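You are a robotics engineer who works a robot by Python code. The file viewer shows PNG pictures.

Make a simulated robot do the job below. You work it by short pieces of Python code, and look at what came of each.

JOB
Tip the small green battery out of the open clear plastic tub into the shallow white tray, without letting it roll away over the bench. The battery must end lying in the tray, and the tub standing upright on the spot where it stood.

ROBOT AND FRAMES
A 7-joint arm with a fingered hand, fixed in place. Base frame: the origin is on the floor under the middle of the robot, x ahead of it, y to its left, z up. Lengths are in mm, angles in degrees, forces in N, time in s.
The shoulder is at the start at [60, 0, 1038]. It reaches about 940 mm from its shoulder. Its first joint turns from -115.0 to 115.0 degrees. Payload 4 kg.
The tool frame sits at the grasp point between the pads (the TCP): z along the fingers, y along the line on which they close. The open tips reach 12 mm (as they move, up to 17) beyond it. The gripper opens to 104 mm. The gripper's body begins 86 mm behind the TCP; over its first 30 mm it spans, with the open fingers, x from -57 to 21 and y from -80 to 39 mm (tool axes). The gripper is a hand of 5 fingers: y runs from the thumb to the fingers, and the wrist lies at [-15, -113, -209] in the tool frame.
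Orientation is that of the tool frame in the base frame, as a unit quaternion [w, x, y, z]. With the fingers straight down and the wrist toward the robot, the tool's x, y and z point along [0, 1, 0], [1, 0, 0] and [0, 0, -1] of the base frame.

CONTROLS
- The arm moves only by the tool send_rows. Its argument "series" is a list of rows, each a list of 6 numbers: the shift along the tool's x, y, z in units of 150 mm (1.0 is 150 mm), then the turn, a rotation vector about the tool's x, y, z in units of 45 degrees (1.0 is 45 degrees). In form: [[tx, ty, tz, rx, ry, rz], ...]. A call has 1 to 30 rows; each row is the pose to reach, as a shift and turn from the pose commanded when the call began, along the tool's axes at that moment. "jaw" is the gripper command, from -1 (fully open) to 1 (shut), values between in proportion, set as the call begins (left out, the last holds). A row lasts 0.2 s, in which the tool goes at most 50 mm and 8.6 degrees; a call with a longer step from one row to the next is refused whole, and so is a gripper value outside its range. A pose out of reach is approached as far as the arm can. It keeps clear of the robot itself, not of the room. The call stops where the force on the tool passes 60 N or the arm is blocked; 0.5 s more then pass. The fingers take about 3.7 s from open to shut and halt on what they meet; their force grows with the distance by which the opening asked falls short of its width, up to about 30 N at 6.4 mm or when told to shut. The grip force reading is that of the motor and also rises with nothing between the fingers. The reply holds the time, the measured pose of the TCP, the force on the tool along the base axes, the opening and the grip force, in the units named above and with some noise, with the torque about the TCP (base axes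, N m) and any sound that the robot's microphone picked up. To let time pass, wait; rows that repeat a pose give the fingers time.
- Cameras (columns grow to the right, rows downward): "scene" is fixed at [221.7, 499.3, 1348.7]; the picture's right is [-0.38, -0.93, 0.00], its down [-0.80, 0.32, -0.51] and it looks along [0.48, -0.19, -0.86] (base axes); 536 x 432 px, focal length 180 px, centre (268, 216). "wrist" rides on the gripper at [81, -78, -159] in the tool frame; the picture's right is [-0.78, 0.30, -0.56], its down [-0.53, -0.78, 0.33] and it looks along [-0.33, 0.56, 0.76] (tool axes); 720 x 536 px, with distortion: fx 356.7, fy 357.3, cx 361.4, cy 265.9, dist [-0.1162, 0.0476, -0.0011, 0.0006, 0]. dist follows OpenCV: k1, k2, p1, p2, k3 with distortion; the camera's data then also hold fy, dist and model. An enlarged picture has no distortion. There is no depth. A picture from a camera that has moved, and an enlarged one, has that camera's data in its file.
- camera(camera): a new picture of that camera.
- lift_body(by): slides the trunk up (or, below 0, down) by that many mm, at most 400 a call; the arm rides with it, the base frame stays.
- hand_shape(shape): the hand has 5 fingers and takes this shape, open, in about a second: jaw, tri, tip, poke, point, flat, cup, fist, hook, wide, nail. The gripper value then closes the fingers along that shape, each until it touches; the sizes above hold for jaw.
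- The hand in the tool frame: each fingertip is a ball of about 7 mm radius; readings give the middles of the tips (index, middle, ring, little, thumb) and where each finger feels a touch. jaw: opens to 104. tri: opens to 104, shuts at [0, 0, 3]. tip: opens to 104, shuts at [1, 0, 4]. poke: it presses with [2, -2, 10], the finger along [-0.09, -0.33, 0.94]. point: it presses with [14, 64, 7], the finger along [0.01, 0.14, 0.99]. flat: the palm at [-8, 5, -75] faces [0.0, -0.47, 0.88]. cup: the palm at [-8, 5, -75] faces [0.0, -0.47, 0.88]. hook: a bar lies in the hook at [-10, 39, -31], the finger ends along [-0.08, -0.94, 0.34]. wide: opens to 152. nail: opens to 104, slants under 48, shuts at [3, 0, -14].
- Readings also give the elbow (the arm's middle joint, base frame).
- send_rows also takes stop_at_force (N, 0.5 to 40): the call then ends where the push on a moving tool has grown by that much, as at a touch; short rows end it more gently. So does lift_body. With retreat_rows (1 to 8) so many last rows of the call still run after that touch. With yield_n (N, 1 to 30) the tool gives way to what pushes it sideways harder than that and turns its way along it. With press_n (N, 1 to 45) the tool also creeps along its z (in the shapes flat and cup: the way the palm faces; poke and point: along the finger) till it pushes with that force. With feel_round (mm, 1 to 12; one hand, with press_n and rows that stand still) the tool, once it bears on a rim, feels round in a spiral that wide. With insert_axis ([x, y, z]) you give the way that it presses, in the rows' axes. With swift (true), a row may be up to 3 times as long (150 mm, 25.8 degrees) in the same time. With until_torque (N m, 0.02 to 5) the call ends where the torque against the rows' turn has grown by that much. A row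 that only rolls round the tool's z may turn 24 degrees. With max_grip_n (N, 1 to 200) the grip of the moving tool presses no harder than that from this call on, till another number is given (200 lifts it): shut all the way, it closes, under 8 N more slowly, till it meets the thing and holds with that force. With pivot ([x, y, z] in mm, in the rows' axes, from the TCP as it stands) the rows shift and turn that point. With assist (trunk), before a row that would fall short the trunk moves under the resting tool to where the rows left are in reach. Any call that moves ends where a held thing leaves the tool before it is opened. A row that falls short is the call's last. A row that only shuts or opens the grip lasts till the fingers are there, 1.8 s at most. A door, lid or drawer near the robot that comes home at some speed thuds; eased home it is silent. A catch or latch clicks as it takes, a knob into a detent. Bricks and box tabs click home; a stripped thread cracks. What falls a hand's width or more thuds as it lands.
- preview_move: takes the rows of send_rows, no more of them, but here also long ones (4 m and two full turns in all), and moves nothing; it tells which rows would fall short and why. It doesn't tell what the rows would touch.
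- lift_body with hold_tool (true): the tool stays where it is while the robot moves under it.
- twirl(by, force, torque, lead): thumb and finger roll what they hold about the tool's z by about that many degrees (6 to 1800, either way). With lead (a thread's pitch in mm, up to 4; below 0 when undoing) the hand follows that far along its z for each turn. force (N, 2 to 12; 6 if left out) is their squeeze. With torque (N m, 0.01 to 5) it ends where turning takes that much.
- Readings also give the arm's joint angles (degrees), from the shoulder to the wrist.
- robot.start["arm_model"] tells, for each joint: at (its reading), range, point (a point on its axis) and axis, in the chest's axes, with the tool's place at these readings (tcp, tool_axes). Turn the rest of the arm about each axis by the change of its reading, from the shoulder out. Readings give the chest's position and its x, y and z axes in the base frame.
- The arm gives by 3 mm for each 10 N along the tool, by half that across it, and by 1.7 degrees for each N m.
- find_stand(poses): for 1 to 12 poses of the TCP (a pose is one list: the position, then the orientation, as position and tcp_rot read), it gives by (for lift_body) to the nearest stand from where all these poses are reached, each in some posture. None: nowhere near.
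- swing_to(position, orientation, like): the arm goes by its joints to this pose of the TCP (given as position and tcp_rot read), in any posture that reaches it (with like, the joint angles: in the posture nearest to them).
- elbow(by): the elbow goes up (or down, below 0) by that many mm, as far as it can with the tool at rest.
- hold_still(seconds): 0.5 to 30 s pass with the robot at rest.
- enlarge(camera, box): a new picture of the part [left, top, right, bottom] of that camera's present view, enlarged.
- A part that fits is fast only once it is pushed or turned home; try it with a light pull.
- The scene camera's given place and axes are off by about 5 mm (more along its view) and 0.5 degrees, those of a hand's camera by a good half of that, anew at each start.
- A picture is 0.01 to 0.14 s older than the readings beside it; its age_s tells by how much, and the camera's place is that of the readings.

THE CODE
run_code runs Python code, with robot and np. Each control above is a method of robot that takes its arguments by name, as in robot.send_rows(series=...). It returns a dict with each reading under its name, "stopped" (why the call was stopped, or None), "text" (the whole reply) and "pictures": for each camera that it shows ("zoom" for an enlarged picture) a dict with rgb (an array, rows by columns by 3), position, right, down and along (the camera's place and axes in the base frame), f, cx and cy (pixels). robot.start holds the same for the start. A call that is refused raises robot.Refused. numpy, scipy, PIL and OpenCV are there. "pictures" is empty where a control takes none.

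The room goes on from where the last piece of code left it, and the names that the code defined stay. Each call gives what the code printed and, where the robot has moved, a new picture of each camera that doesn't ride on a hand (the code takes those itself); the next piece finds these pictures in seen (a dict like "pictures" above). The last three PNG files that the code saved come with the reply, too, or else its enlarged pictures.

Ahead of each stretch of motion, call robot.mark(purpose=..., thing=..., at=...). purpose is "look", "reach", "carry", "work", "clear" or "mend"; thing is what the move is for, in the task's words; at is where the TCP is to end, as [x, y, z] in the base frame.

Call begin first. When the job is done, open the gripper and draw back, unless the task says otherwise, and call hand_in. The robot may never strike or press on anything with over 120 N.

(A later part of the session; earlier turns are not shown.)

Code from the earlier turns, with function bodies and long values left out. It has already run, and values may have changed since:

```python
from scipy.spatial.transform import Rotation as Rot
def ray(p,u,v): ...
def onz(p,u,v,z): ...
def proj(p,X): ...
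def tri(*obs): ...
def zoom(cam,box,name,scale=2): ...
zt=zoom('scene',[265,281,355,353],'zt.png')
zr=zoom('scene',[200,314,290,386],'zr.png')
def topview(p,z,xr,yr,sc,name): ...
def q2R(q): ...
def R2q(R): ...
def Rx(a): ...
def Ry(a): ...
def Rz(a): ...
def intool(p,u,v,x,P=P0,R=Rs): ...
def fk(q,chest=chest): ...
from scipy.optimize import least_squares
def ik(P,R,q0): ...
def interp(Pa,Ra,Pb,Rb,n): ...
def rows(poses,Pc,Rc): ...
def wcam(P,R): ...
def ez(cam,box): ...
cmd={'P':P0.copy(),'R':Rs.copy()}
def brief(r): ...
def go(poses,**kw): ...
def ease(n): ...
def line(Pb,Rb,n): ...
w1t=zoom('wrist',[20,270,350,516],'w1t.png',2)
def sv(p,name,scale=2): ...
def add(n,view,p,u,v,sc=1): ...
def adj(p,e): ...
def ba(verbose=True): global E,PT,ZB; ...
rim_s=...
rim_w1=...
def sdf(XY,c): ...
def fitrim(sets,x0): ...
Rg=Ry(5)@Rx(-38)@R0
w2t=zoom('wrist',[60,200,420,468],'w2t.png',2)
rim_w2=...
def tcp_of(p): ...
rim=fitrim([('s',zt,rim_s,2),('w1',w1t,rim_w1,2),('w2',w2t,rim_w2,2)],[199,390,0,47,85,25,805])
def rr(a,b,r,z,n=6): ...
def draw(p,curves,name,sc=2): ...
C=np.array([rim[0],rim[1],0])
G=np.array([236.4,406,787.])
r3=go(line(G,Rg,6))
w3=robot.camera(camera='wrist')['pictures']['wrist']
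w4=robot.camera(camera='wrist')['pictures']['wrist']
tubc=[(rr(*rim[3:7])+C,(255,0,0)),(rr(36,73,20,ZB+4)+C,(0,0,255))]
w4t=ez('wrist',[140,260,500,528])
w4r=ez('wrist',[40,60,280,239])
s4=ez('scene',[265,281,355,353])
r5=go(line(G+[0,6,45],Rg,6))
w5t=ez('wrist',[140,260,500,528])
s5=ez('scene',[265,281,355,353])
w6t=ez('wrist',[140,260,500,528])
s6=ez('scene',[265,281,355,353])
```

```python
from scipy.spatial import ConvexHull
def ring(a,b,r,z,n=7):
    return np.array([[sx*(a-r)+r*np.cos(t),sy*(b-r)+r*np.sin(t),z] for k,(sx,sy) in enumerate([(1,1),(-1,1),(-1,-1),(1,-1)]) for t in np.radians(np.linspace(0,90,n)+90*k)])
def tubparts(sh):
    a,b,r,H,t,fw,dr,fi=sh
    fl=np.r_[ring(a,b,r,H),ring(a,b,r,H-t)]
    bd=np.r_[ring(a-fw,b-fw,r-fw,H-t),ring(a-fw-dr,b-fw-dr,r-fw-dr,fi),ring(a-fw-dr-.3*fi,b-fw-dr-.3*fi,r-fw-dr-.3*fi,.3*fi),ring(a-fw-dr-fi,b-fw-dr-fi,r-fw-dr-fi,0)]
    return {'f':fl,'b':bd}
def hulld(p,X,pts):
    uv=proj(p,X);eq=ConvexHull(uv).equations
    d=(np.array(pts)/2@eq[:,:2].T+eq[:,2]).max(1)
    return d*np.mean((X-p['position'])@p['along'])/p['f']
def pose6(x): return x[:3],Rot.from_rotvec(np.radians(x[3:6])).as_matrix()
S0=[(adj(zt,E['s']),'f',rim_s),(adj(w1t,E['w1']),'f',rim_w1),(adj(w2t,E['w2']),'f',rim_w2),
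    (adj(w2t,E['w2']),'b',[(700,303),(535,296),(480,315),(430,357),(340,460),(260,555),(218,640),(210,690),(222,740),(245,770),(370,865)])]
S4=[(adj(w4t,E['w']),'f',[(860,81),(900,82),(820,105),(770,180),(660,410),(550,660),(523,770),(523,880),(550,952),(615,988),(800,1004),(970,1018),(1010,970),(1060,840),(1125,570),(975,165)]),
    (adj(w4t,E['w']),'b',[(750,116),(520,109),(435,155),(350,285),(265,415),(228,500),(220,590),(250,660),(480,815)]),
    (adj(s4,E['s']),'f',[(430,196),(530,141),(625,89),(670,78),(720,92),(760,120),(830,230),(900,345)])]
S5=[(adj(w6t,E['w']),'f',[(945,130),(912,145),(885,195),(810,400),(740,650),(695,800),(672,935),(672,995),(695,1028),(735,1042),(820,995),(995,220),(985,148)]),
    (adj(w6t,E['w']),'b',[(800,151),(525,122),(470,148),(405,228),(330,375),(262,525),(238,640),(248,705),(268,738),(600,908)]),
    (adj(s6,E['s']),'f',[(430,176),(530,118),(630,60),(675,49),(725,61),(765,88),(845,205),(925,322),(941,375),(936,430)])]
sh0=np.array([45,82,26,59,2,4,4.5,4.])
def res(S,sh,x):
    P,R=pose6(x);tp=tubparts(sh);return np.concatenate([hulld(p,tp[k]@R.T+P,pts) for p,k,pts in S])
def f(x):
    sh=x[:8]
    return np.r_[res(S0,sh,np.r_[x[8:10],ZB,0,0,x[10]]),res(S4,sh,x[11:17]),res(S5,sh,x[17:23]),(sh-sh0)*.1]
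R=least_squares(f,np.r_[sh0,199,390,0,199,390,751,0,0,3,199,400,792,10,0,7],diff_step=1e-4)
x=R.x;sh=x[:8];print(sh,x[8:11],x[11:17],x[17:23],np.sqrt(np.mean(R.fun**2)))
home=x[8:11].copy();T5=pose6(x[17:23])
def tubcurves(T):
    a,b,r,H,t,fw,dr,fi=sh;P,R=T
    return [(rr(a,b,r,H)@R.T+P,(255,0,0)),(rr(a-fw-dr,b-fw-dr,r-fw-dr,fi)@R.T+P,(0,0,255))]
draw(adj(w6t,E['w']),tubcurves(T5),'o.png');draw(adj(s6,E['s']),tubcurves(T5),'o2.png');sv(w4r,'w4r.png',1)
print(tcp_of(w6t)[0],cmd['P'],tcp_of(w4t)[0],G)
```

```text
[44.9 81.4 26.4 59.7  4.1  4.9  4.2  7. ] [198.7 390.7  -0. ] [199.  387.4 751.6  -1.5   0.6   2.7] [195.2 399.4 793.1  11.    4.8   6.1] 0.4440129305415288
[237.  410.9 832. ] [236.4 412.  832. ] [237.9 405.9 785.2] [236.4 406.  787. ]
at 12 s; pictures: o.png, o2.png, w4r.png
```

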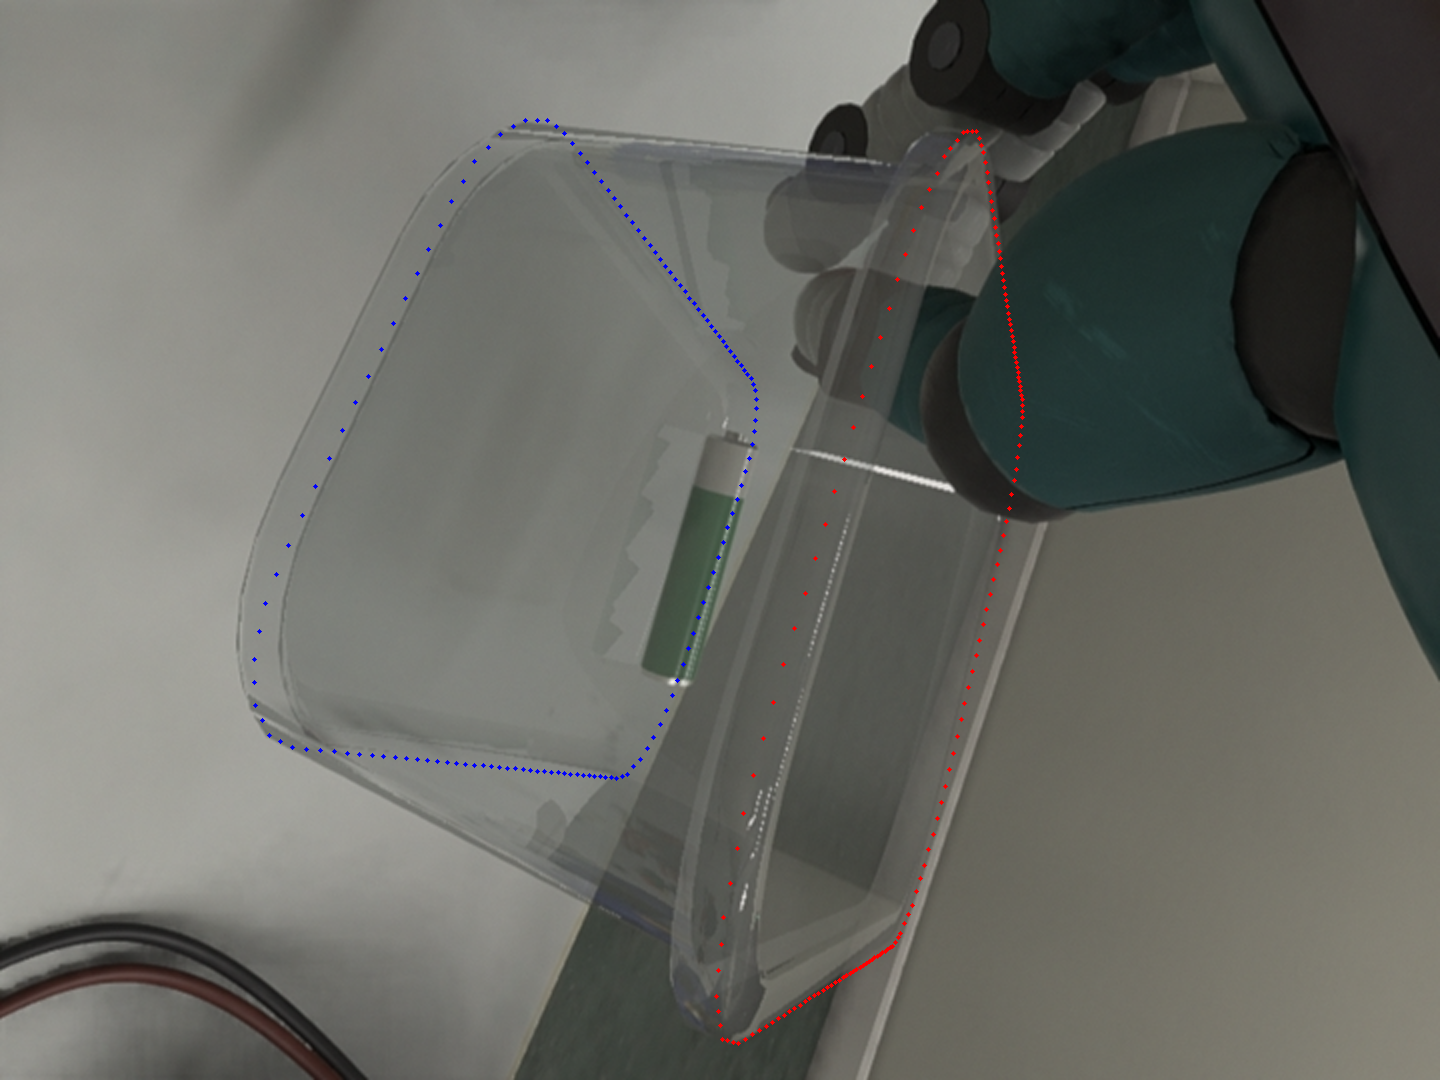

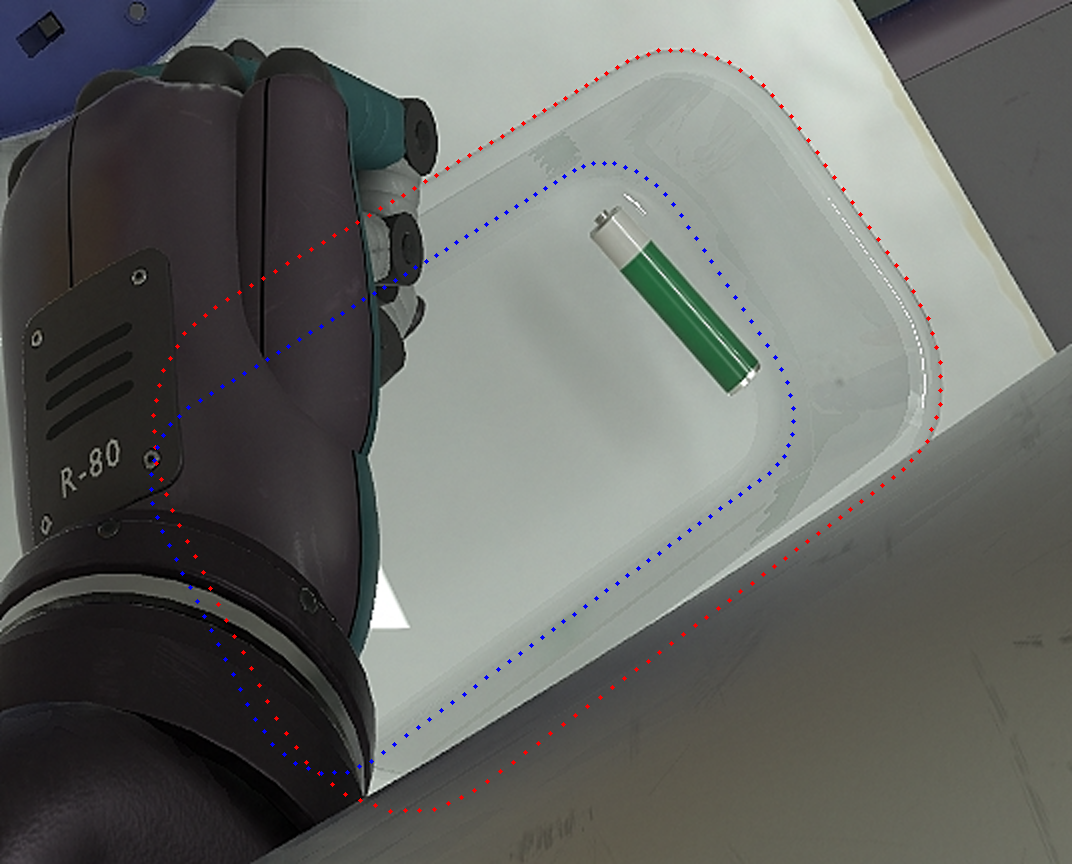

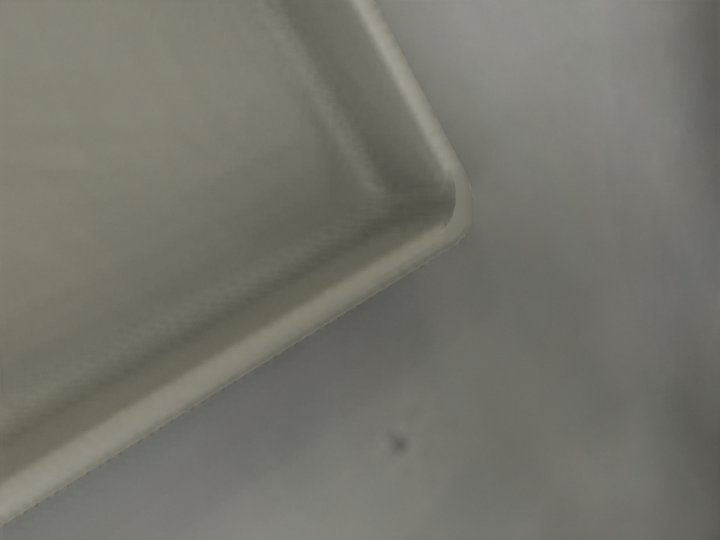

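```python
print('tray check',tri((adj(zr,E['s']),629/2,116/2),(adj(w4r,E['w']),464,212)),tri((adj(zr,E['s']),740/2,158/2),(adj(w4r,E['w']),399,443)))
ZT=767.
tc=np.array([onz(adj(zr,E['s']),pt[0]/2,pt[1]/2,ZT) for pt in [(333,185),(637,97),(742,697),(407,808)]])
TC=tc.mean(0);d=(tc[0]+tc[1]-tc[2]-tc[3])/2;psi=np.degrees(np.arctan2(d[1],d[0]));print(tc,TC,psi,np.linalg.norm(d),np.linalg.norm(tc[0]-tc[1]))
def sethold(T):
    global Hp,HR
    Hp=cmd['R'].T@(T[0]-cmd['P']);HR=cmd['R'].T@T[1]
    print('in hand',Hp,Rot.from_matrix(Rg@HR).as_rotvec(degrees=True))
sethold(T5)
L=np.array([0,-sh[1],sh[3]]);allp=np.vstack(list(tubparts(sh).values()))
def tool_for(T):
    R=T[1]@HR.T;return T[0]-R@Hp,R
def tub_now(): return cmd['P']+cmd['R']@Hp,cmd['R']@HR
def tub_at(lip,R): return np.array(lip)-R@L,R
ey=Rz(psi)[:,1]
lipxy=TC+12*ey
Ra=T5[1];La=T5[0]+Ra@L;Rb=Rz(psi)@Rx(60);rvv=Rot.from_matrix(Ra.T@Rb).as_rotvec()
low0=(allp@Ra.T+T5[0])[:,2].min();print(La,low0)
path=[]
for t in ease(16):
    R=Ra@Rot.from_rotvec(rvv*t).as_matrix();lp=La+(lipxy-La)*t
    P,_=tub_at(lp,R);low=low0+(780-low0)*t+12*np.sin(np.pi*t)
    P[2]+=low-(allp@R.T+P)[:,2].min();path.append(tool_for((P,R)))
q=np.array(r5['joint angles'])
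for P,R in path:
    q,e=ik(P,R,q);print(P,q,round(e,1),fk(q)[2][5])
print(robot.preview_move(series=rows(path+[tool_for(tub_at([*lipxy[:2],765],Rz(psi)@Rx(th))) for th in (90,105,120)],cmd['P'],cmd['R']))['text'])
```

```text
tray check (array([236.9, 533.1, 766.7]), [0.7, 0.7]) (array([219.5, 512.6, 751.3]), [0.5, 0.5])
[[249.2 599.3 767. ]
 [239.4 529.5 767. ]
 [131.  545.6 767. ]
 [140.5 614.4 767. ]] [190.  572.2 767. ] -8.164945177987997 109.64750559099299 70.45798545795712
in hand [ 16.1 -37.6  41.2] [11.   4.8  6.1]
[208.7 308.9 835.7] 778.969638606454
[236.7 418.5 834.5] [-63.5  56.2  29.1  79.2 122.9 -92.  -84.6] 0.0 [ 139.2  532.4 1019.9]
[237.1 429.  838.4] [-63.6  56.1  29.3  77.9 123.  -91.7 -84.1] 0.0 [ 140.3  537.7 1027.3]
[237.7 442.9 843.5] [-63.8  55.9  29.5  76.1 123.1 -91.2 -83.3] 0.0 [ 141.5  544.3 1036.7]
[238.3 459.3 849.4] [-64.1  55.8  29.7  74.1 123.2 -90.6 -82.3] 0.0 [ 142.8  551.8 1047.3]
[238.9 477.6 855.5] [-64.5  55.8  29.9  71.8 123.2 -89.7 -80.9] 0.0 [ 144.   559.6 1058.3]
[239.5 497.1 861.8] [-64.9  55.9  30.1  69.5 123.1 -88.7 -79.3] 0.0 [ 144.9  567.3 1069.1]
[240.1 517.1 867.3] [-65.4  56.1  30.2  67.2 123.  -87.4 -77.4] 0.0 [ 145.5  574.5 1078.5]
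[240.5 537.1 871.7] [-65.9  56.4  30.2  65.1 122.7 -85.8 -75.2] 0.0 [ 145.7  581.2 1086. ]
[240.9 556.5 874.8] [-66.4  56.8  30.2  63.1 122.3 -84.  -72.7] 0.0 [ 145.4  587.1 1091.1]
[241.  574.9 876.6] [-67.   57.3  30.   61.5 121.8 -82.  -70.1] 0.0 [ 144.6  592.3 1094. ]
[241.  592.  877.2] [-67.6  57.9  29.8  60.1 121.3 -80.  -67.3] 0.0 [ 143.5  596.8 1094.7]
[240.9 607.3 876.9] [-68.1  58.5  29.6  58.9 120.6 -78.  -64.6] 0.0 [ 142.1  600.6 1093.8]
[240.7 620.4 876. ] [-68.6  59.1  29.3  58.  120.  -76.1 -62.1] 0.0 [ 140.6  603.7 1091.8]
[240.5 631.1 874.9] [-69.1  59.6  29.   57.3 119.4 -74.5 -59.9] 0.0 [ 139.1  606.2 1089.3]
[240.3 639.  873.9] [-69.4  60.   28.7  56.8 118.9 -73.3 -58.2] 0.0 [ 137.9  608.  1087. ]
[240.1 643.8 873.2] [-69.7  60.3  28.6  56.5 118.6 -72.6 -57.1] 0.0 [ 137.1  609.1 1085.4]
every row is in reach
fingertips at the last pose, as now bent (base frame): [[232.0, 554.0, 868.0], [232.0, 548.0, 851.0], [217.0, 478.0, 857.0], [214.0, 470.0, 848.0], [219.0, 551.0, 860.0]]
at 12 s; pictures: scene
```

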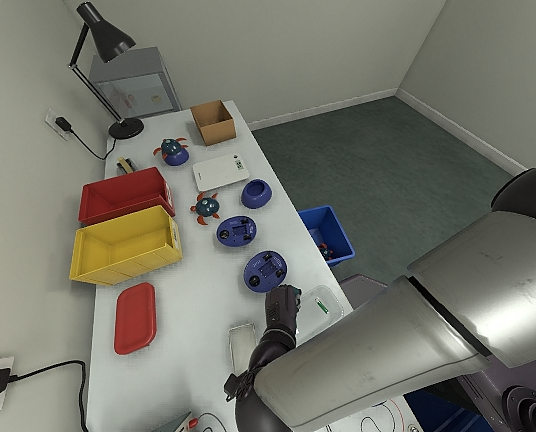

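```python
robot.mark(purpose='carry',thing='clear plastic tub',at=path[-1][0].round().tolist())
r7=go(path);print(r7['text'])
w7t=ez('wrist',[140,260,500,528]);s7=ez('scene',[170,290,300,395]);w7=robot.camera(camera='wrist')['pictures']['wrist']
trayc=[(rr(54.8,35.2,4,0)@Rz(psi).T+TC,(0,255,0))]
draw(adj(w7t,E['w']),tubcurves(tub_now())+trayc,'o.png');draw(adj(s7,E['s']),tubcurves(tub_now())+trayc,'o2.png')
```

```text
time_s: 15.6
position: [241.4, 644.2, 874.2]
tcp_rot: [-0.1, 0.774, 0.624, 0.044]
wrist_force: [0.5, -0.5, -0.9]
moment: [0.0, -0.03, 0.06]
finger_gap: 0.0
finger_force: 20.2
shape: tri
fingertips: [[10.8, 2.0, 4.1], [-8.2, 6.1, 2.5], [-24.9, -4.4, -66.0], [-36.8, -5.3, -71.0], [0.8, -8.7, 3.3]]
touch: [[9.8, -2.0, 3.9], [-8.6, 1.1, 3.0], -, -, [1.1, -2.4, 3.3]]
joint angles: [-68.7, 59.3, 29.5, 58.0, 118.0, -72.3, -56.7]
elbow: [165.4, 279.1, 1215.9]
joints allow a turn about the tool's z of: [40.0, -90.0]
trunk travel left (down, up): [-618.0, 372.0]
chest position: [-0.3, 3.9, 1037.2]
chest axes: [[1.0, 0.0, -0.0006], [0.0, 1.0, -0.0029], [0.0006, 0.0029, 1.0]]
at 16 s; pictures: scene, o.png, o2.png
```

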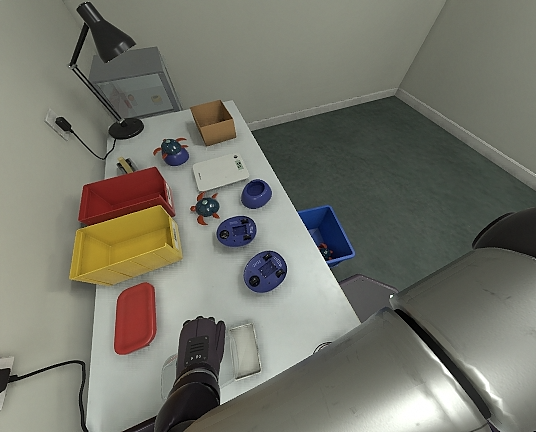

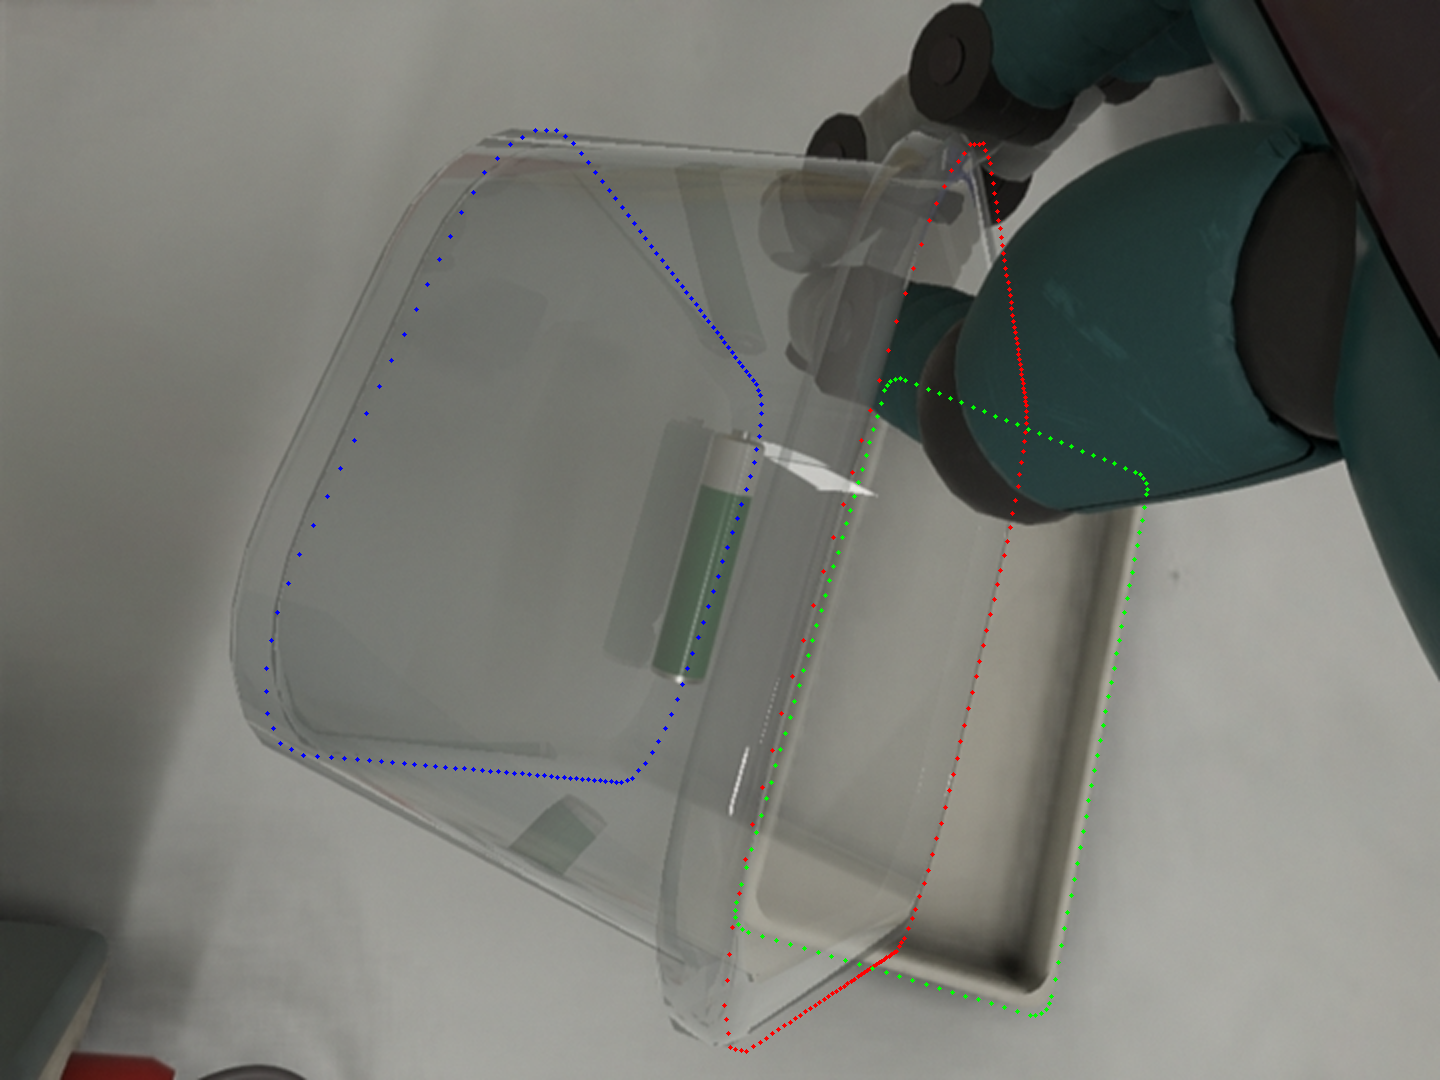

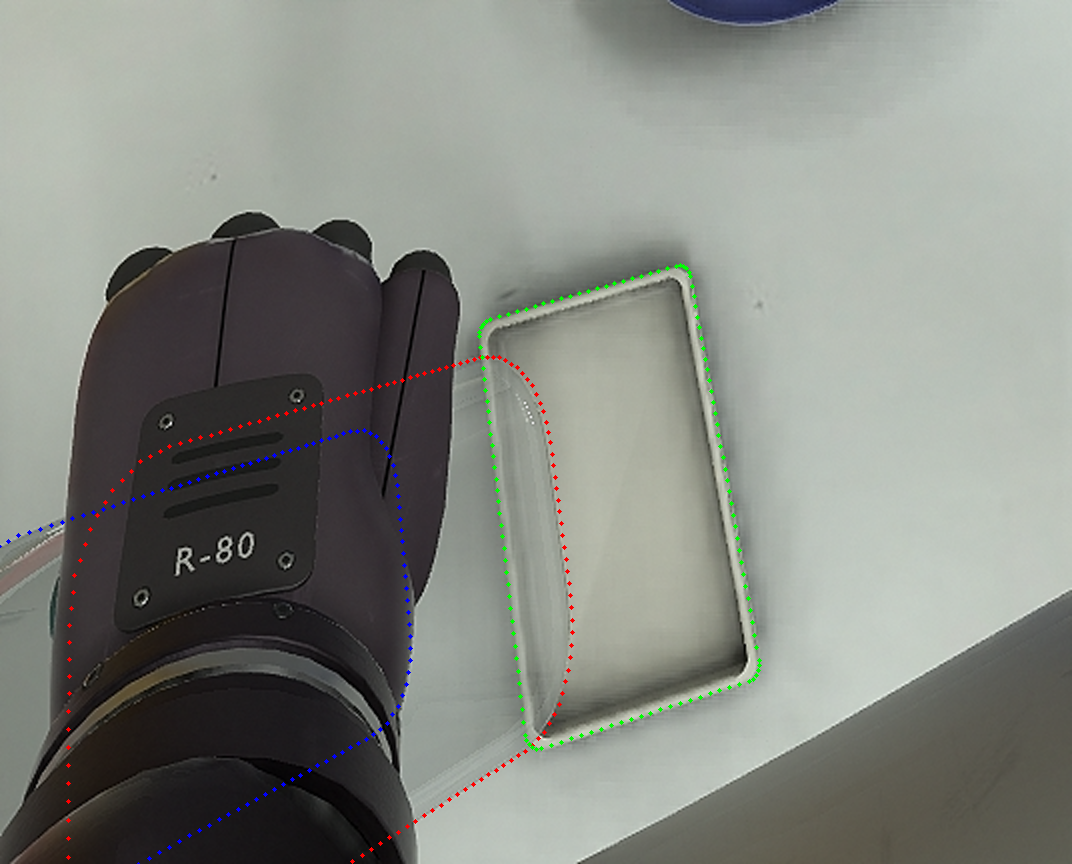

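```python
S7=[(adj(w7t,E['w']),'f',[(925,132),(895,148),(868,195),(722,615),(680,770),(658,920),(660,992),(675,1025),(720,1046),(820,990),(990,225)]),
    (adj(w7t,E['w']),'b',[(800,155),(510,127),(455,155),(395,228),(320,375),(250,535),(230,640),(243,715),(262,743),(600,922)]),
    (adj(s7,E['s']),'f',[(465,364),(500,356),(535,385),(550,440),(570,610),(565,680),(545,730),(480,778)])]
def fittub(S):
    P,R=tub_now();x0=np.r_[P,Rot.from_matrix(R).as_rotvec(degrees=True)]
    o=least_squares(lambda x:res(S,sh,x),x0,diff_step=1e-4);print(x0,o.x,np.sqrt(np.mean(o.fun**2)).round(2));T=pose6(o.x)
    print('lip model',P+R@L,'lip fit',T[0]+T[1]@L);return T
T7=fittub(S7);sethold(T7)
a,b,r_,H,t_,fw,dr,fi=sh
surf=np.vstack([allp,rr(a,b,r_,H),rr(a,b,r_,H-t_)]+[rr(a-fw-dr*k,b-fw-dr*k,r_-fw-dr*k,H-t_-(H-t_-fi)*k) for k in np.linspace(0,1,25)])
def clear(T):
    X=surf@T[1].T+T[0];d=sdf(X[:,:2],[TC[0],TC[1],psi,54.8,35.2,4])
    dw=np.hypot(np.maximum(np.abs(d+1.5)-1.5,0),np.maximum(X[:,2]-ZT,0));return dw.min().round(1),(X[:,2].min()-ZB).round(1)
L7=T7[0]+T7[1]@L
ths=[62,66,70.5,75,79,82,84.5,86.5,88,89.5,91,92.5,94,95.5,97,98.5,100]
pour=[]
for th in ths:
    z=np.interp(th,[59,70,80,86,90,100],[L7[2],784,772,767,765,764.5])
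    T=tub_at([*lipxy[:2],z],Rz(psi)@Rx(th));pour.append(tool_for(T));print(th,round(z,1),clear(T),pour[-1][0])
```

```text
[204.8 675.5 839.7  59.9  -4.3  -7.4] [204.9 676.2 839.3  58.6  -4.   -7. ] 0.62
lip model [191.7 584.1 799. ] lip fit [192.4 583.8 800.7]
in hand [ 16.8 -37.7  41.7] [9.7 5.  6.4]
62 796.1 (np.float64(22.3), np.float64(27.7)) [239.4 639.5 872.2]
66 790.1 (np.float64(18.8), np.float64(25.6)) [238.6 634.1 870.3]
70.5 783.4 (np.float64(14.6), np.float64(23.2)) [237.7 627.7 867.8]
75 778.0 (np.float64(11.4), np.float64(21.9)) [236.7 621.  866. ]
79 773.2 (np.float64(8.3), np.float64(20.8)) [235.8 614.8 864. ]
82 770.3 (np.float64(6.7), np.float64(18.5)) [235.1 610.1 862.9]
84.5 768.2 (np.float64(5.6), np.float64(16.6)) [234.6 606.1 862.1]
86.5 766.8 (np.float64(4.8), np.float64(15.2)) [234.1 602.8 861.6]
88 766.0 (np.float64(4.6), np.float64(14.6)) [233.7 600.3 861.4]
89.5 765.2 (np.float64(4.4), np.float64(13.9)) [233.4 597.9 861.2]
91 765.0 (np.float64(4.6), np.float64(13.6)) [233.  595.4 861.4]
92.5 764.9 (np.float64(5.1), np.float64(13.6)) [232.7 592.9 861.7]
94 764.8 (np.float64(5.6), np.float64(13.5)) [232.3 590.3 862. ]
95.5 764.7 (np.float64(6.0), np.float64(13.4)) [231.9 587.8 862.2]
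97 764.6 (np.float64(6.5), np.float64(13.3)) [231.6 585.3 862.4]
98.5 764.6 (np.float64(6.9), np.float64(13.3)) [231.2 582.8 862.4]
100 764.5 (np.float64(7.4), np.float64(13.2)) [230.9 580.2 862.4]
at 16 s; pictures: none, as the robot has not moved
```

```python
robot.mark(purpose='work',thing='tip the green battery from the tub into the white tray',at=pour[-1][0].round().tolist())
r8=go(pour);print(r8['text'])
w8t=ez('wrist',[140,260,500,528]);s8=ez('scene',[170,290,300,395]);w8=robot.camera(camera='wrist')['pictures']['wrist']
sv(w8t,'o.png');sv(s8,'o2.png');sv(w8,'w8.png',1)
```

```text
time_s: 19.4
position: [230.8, 580.2, 862.6]
tcp_rot: [-0.334, 0.688, 0.572, 0.296]
wrist_force: [-0.7, 0.7, -1.6]
moment: [-0.03, -0.06, -0.01]
finger_gap: 0.0
finger_force: 20.1
shape: tri
fingertips: [[6.5, 4.0, 4.8], [-9.8, 4.5, 3.2], [-24.9, -4.4, -66.0], [-36.8, -5.3, -71.0], [0.0, -7.8, 3.0]]
touch: [[7.0, -0.6, 5.3], [-9.5, 1.1, 2.7], -, -, [0.1, -2.9, 3.6]]
joint angles: [-72.4, 44.2, 13.2, 105.9, 62.4, -43.5, 33.0]
elbow: [130.1, 231.5, 1286.9]
joints allow a turn about the tool's z of: [250.0, -240.0]
trunk travel left (down, up): [-618.0, 372.0]
chest position: [0.7, 2.3, 1037.6]
chest axes: [[1.0, 0.0, -0.0004], [0.0, 1.0, -0.0024], [0.0004, 0.0024, 1.0]]
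at 20 s; pictures: scene, o.png, o2.png, w8.png
```

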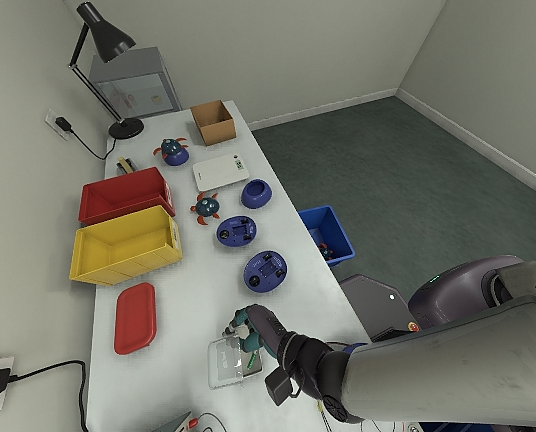

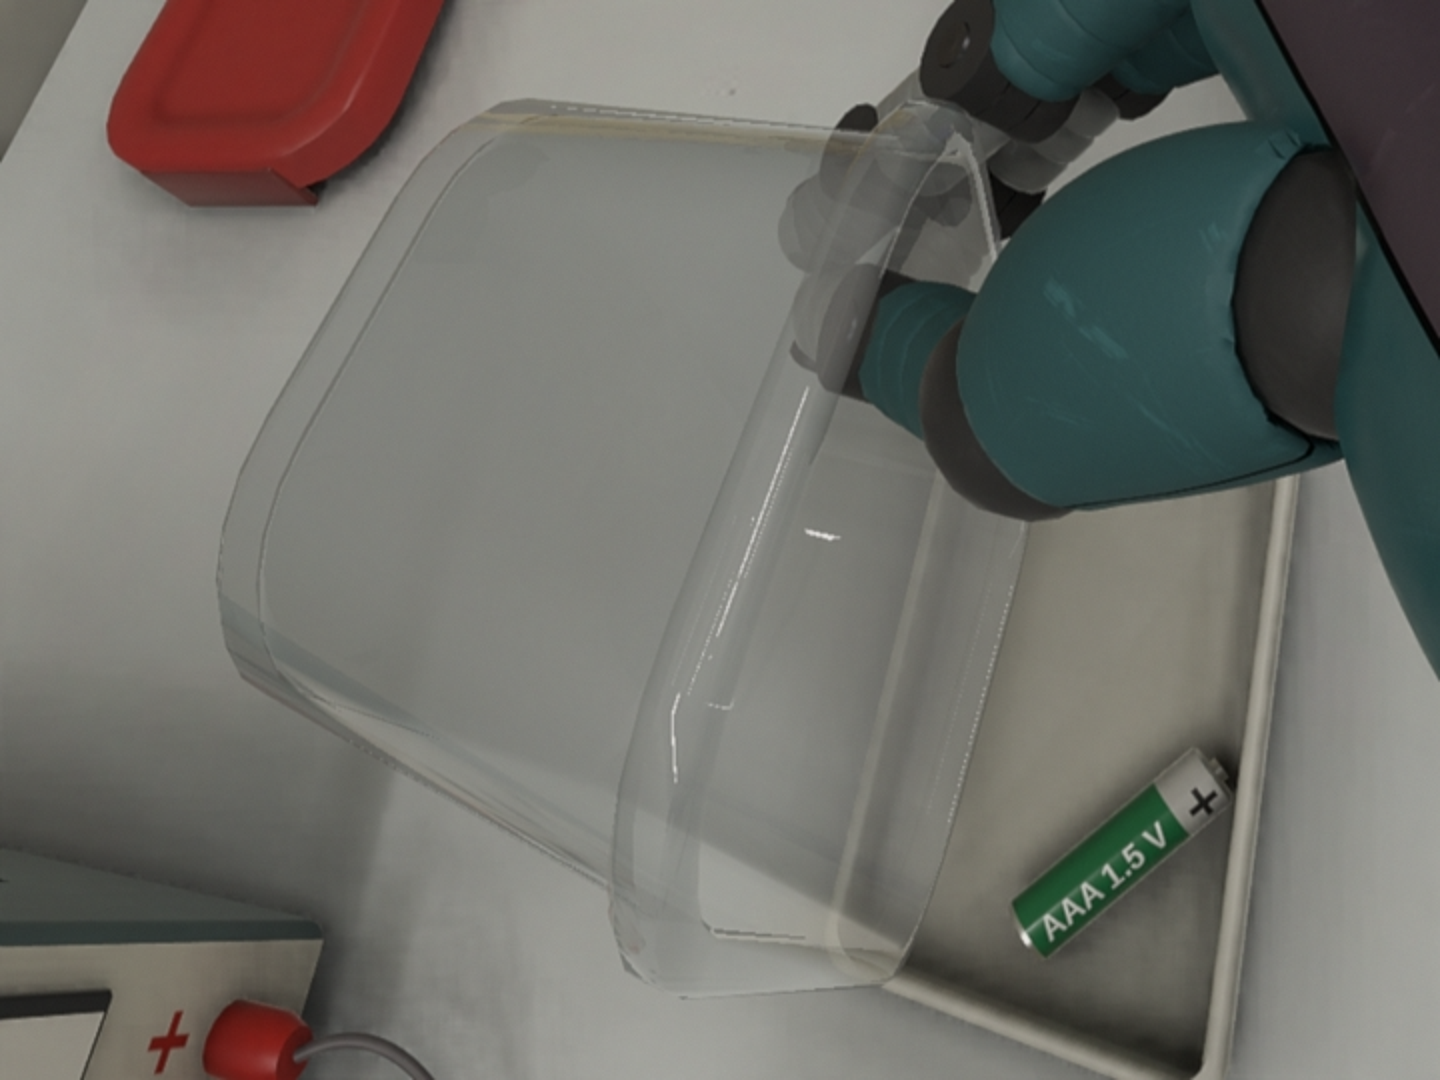

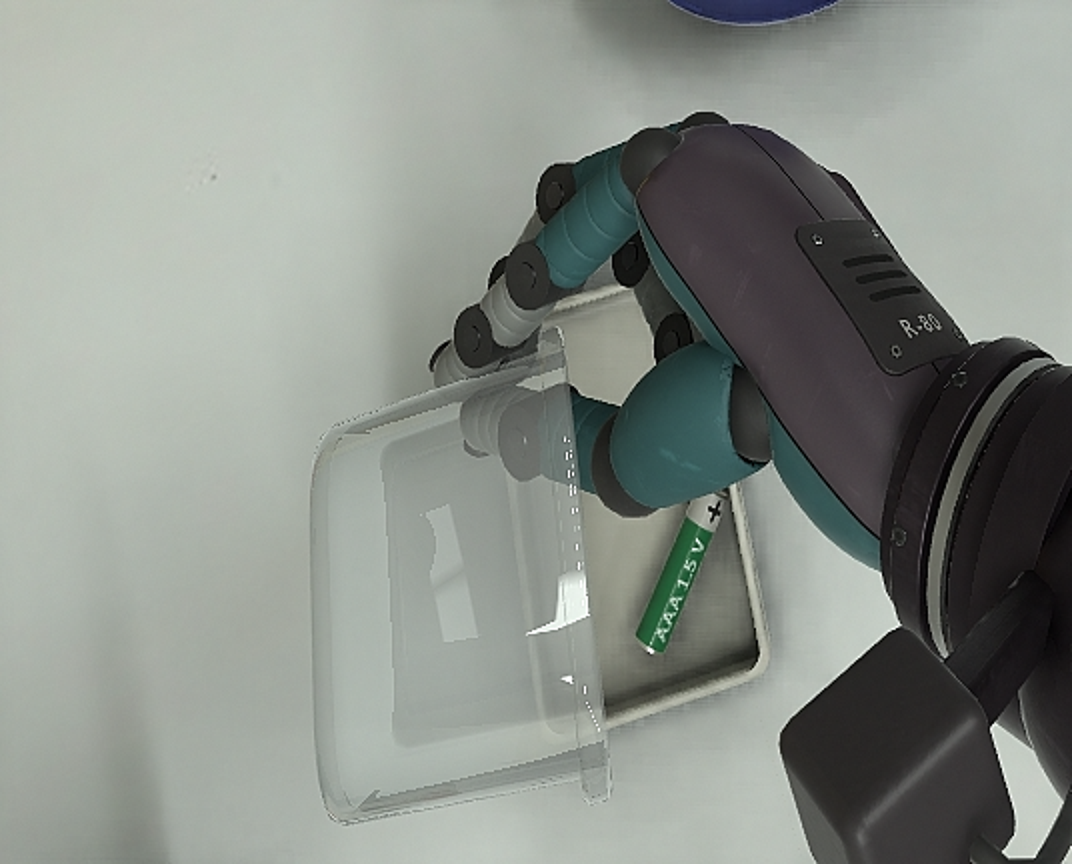

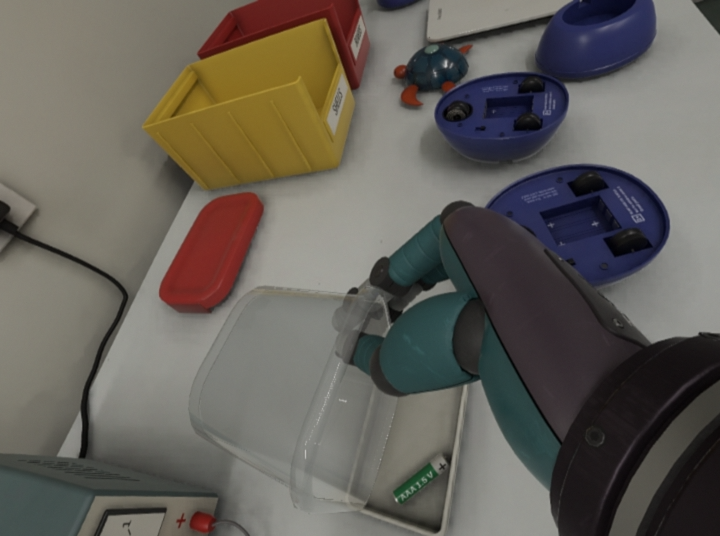

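```python
S8=[(adj(w8t,E['w']),'f',[(915,99),(880,122),(845,180),(740,440),(650,690),(617,810),(611,910),(625,965),(680,998),(880,985),(915,930),(965,770),(1022,550),(988,185)]),
    (adj(w8t,E['w']),'b',[(800,124),(520,98),(450,133),(390,210),(320,330),(245,462),(217,570),(222,640),(240,678),(560,863)]),
    (adj(s8,E['s']),'f',[(555,328),(565,350),(580,520),(600,700),(612,790),(595,804)]),
    (adj(s8,E['s']),'b',[(400,398),(330,430),(313,475),(311,600),(317,770),(340,824),(480,800),(570,783)])]
T8=fittub(S8);sethold(T8);print(clear(T8))
sn=ez('scene',[200,314,290,386]);draw(adj(sn,E['s']),trayc,'o2.png')
Ra=T8[1];La=T8[0]+Ra@L;Thome=(np.array([home[0],home[1],ZB]),np.eye(3))
Lb=Thome[0]+L;rvv=Rot.from_matrix(Ra.T).as_rotvec();low0=(allp@Ra.T+T8[0])[:,2].min()
n=22;back=[];q=np.array(r8['joint angles'])
for i in range(1,n+1):
    u=np.clip((i-1)/(n-1),0,1);t=0.2*u+0.8*(3*u*u-2*u**3)
    R=Ra@Rot.from_rotvec(rvv*t).as_matrix();P,_=tub_at(La+(Lb-La)*t,R)
    low=np.interp(i,[0,1,2,3,5,8,15,19,22],[low0,low0+6,low0+14,785,791,793,793,783,769])
    P[2]+=low-(allp@R.T+P)[:,2].min();back.append(tool_for((P,R)))
    q,e=ik(*back[-1],q);print(back[-1][0],clear((P,R)),q,round(e,1),fk(q)[2][5])
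print(robot.preview_move(series=rows(back,cmd['P'],cmd['R']))['text'])
```

```text
[198.1 628.3 855.   99.8  -7.1  -6. ] [198.8 629.9 856.3  98.3  -5.1 -10.3] 0.78
lip model [191.7 584.1 764.5] lip fit [185.  584.1 767.4]
in hand [ 18.8 -37.3  42.2] [8.  3.4 2.6]
(np.float64(8.6), np.float64(14.8))
[230.9 580.2 868.4] (np.float64(14.4), np.float64(20.8)) [-72.8  44.   13.2 105.2  64.2 -43.5  31.2] 0.0 [109.6 419.5 996.2]
[231.2 578.7 876.4] (np.float64(22.6), np.float64(28.8)) [-72.6  42.4  13.3 105.1  67.6 -42.2  27. ] 0.0 [ 110.6  421.  1008.4]
[231.7 576.1 881.1] (np.float64(27.5), np.float64(33.7)) [-72.4  41.   13.5 104.6  72.3 -40.9  20.9] 0.0 [ 112.1  423.6 1019.9]
[232.4 572.7 883.5] (np.float64(29.8), np.float64(36.7)) [-71.8  39.9  14.  103.8  78.3 -40.   12.9] 0.0 [ 114.1  427.6 1031.2]
[233.3 568.3 885.6] (np.float64(27.2), np.float64(39.7)) [-70.7  39.   15.3 102.6  85.6 -40.    3. ] 0.0 [ 116.6  433.3 1043.6]
[234.1 563.2 884.6] (np.float64(24.9), np.float64(40.4)) [-69.2  38.8  17.1 100.9  92.9 -41.3  -7.6] 0.0 [ 119.3  440.6 1053.8]
[235.  557.2 884.6] (np.float64(28.4), np.float64(41.0)) [-67.4  38.9  19.6  98.8 100.2 -44.  -18.6] 0.0 [ 122.2  449.6 1064.9]
[235.9 550.4 886.4] (np.float64(30.5), np.float64(41.7)) [-65.6  39.1  22.2  96.3 106.9 -48.  -29.3] 0.0 [ 125.   460.2 1077.3]
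[236.7 542.6 886.8] (np.float64(26.5), np.float64(41.7)) [-64.3  39.9  24.3  93.4 112.3 -52.9 -38.7] 0.0 [ 127.8  472.  1086.8]
[237.4 533.9 886.5] (np.float64(26.7), np.float64(41.7)) [-63.6  41.1  25.9  90.3 116.4 -58.4 -47. ] 0.0 [ 130.4  484.6 1093.7]
[237.9 524.2 884.9] (np.float64(36.0), np.float64(41.7)) [-63.4  42.7  26.9  87.2 119.5 -64.1 -54.1] 0.0 [ 132.6  497.4 1097.1]
[238.3 513.5 882.3] (np.float64(50.0), np.float64(41.7)) [-63.6  44.5  27.4  84.2 121.8 -69.7 -60.3] 0.0 [ 134.5  509.9 1096.9]
[238.6 501.8 878.5] (np.float64(65.3), np.float64(41.7)) [-64.1  46.5  27.5  81.5 123.3 -75.1 -65.6] 0.0 [ 135.9  521.3 1092.8]
[238.7 489.4 873.6] (np.float64(76.4), np.float64(41.7)) [-64.7  48.6  27.3  79.1 124.2 -80.  -70.2] 0.0 [ 136.9  531.3 1085.1]
[238.7 476.4 867.9] (np.float64(79.2), np.float64(41.7)) [-65.4  50.6  26.9  77.2 124.8 -84.4 -74.2] 0.0 [ 137.5  539.4 1074.4]
[238.7 463.2 859.4] (np.float64(69.1), np.float64(39.2)) [-66.   52.9  26.4  75.9 125.1 -88.1 -77.4] 0.0 [ 137.8  545.5 1059.2]
[238.6 450.2 851. ] (np.float64(61.1), np.float64(36.7)) [-66.6  55.   25.8  74.9 125.1 -91.2 -80.2] 0.0 [ 137.7  549.6 1042.9]
[238.4 437.9 842.8] (np.float64(57.0), np.float64(34.2)) [-67.1  56.9  25.2  74.3 125.1 -93.7 -82.4] 0.0 [ 137.4  551.8 1026.3]
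[238.2 426.7 835. ] (np.float64(57.5), np.float64(31.7)) [-67.6  58.6  24.6  73.9 125.  -95.7 -84.1] 0.0 [ 137.   552.6 1010.4]
[238.1 417.3 825.9] (np.float64(61.3), np.float64(27.0)) [-67.9  60.4  24.1  73.7 124.8 -97.  -85.3] 0.0 [136.6 552.4 994.1]
[238.  410.2 817.8] (np.float64(66.1), np.float64(22.4)) [-68.2  61.8  23.7  73.5 124.6 -97.9 -86.1] 0.0 [136.2 551.8 980.4]
[237.9 405.8 811. ] (np.float64(69.7), np.float64(17.7)) [-68.3  62.9  23.4  73.4 124.5 -98.3 -86.4] 0.0 [136.  551.3 970.1]
every row is in reach
fingertips at the last pose, as now bent (base frame): [[243.0, 407.0, 802.0], [244.0, 397.0, 816.0], [238.0, 436.0, 875.0], [237.0, 431.0, 887.0], [231.0, 404.0, 809.0]]
at 20 s; pictures: scene, o2.png
```

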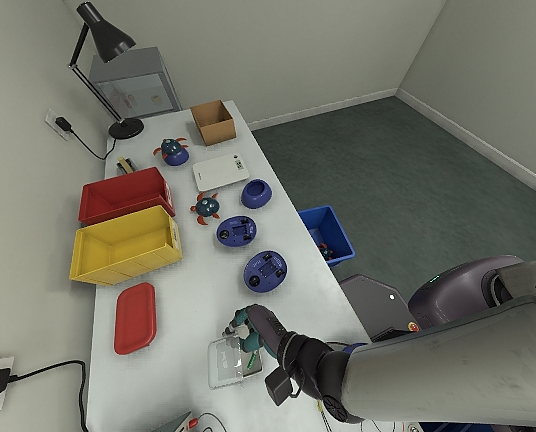

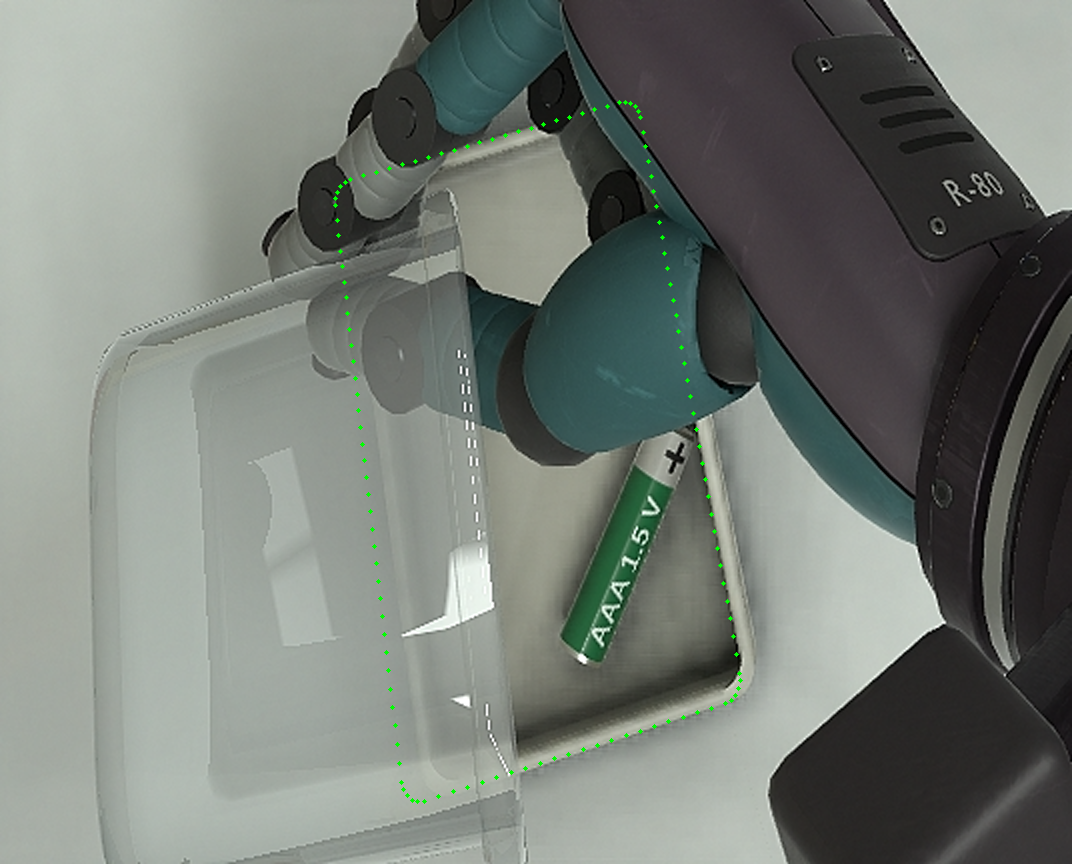

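```python
robot.mark(purpose='carry',thing='clear plastic tub',at=tool_for(Thome)[0].round().tolist())
r9=go(back);print(r9['text'])
w9t=ez('wrist',[140,260,500,528]);s9=ez('scene',[265,281,355,353])
draw(adj(w9t,E['w']),tubcurves(tub_now()),'o.png');draw(adj(s9,E['s']),tubcurves(tub_now()),'o2.png')
```

```text
time_s: 24.4
position: [238.4, 405.5, 811.8]
tcp_rot: [0.259, 0.665, 0.638, -0.289]
wrist_force: [-0.2, 0.3, -0.7]
moment: [0.03, -0.04, -0.04]
finger_gap: 0.0
finger_force: 20.0
shape: tri
fingertips: [[6.5, 4.0, 4.8], [-8.2, 5.7, 2.6], [-24.9, -4.4, -66.0], [-36.8, -5.3, -71.0], [-1.3, -6.5, 2.6]]
touch: [[6.7, -0.2, 4.2], [-9.4, 0.8, 2.9], -, -, [-0.1, -3.5, 3.4]]
joint angles: [-69.3, 61.6, 21.2, 74.5, 125.9, -96.6, -86.8]
elbow: [169.4, 288.7, 1204.3]
joints allow a turn about the tool's z of: [40.0, -100.0]
trunk travel left (down, up): [-618.0, 372.0]
chest position: [0.9, 2.7, 1037.2]
chest axes: [[1.0, 0.0, -0.0006], [0.0, 1.0, -0.0027], [0.0006, 0.0027, 1.0]]
at 24 s; pictures: scene, o.png, o2.png
```

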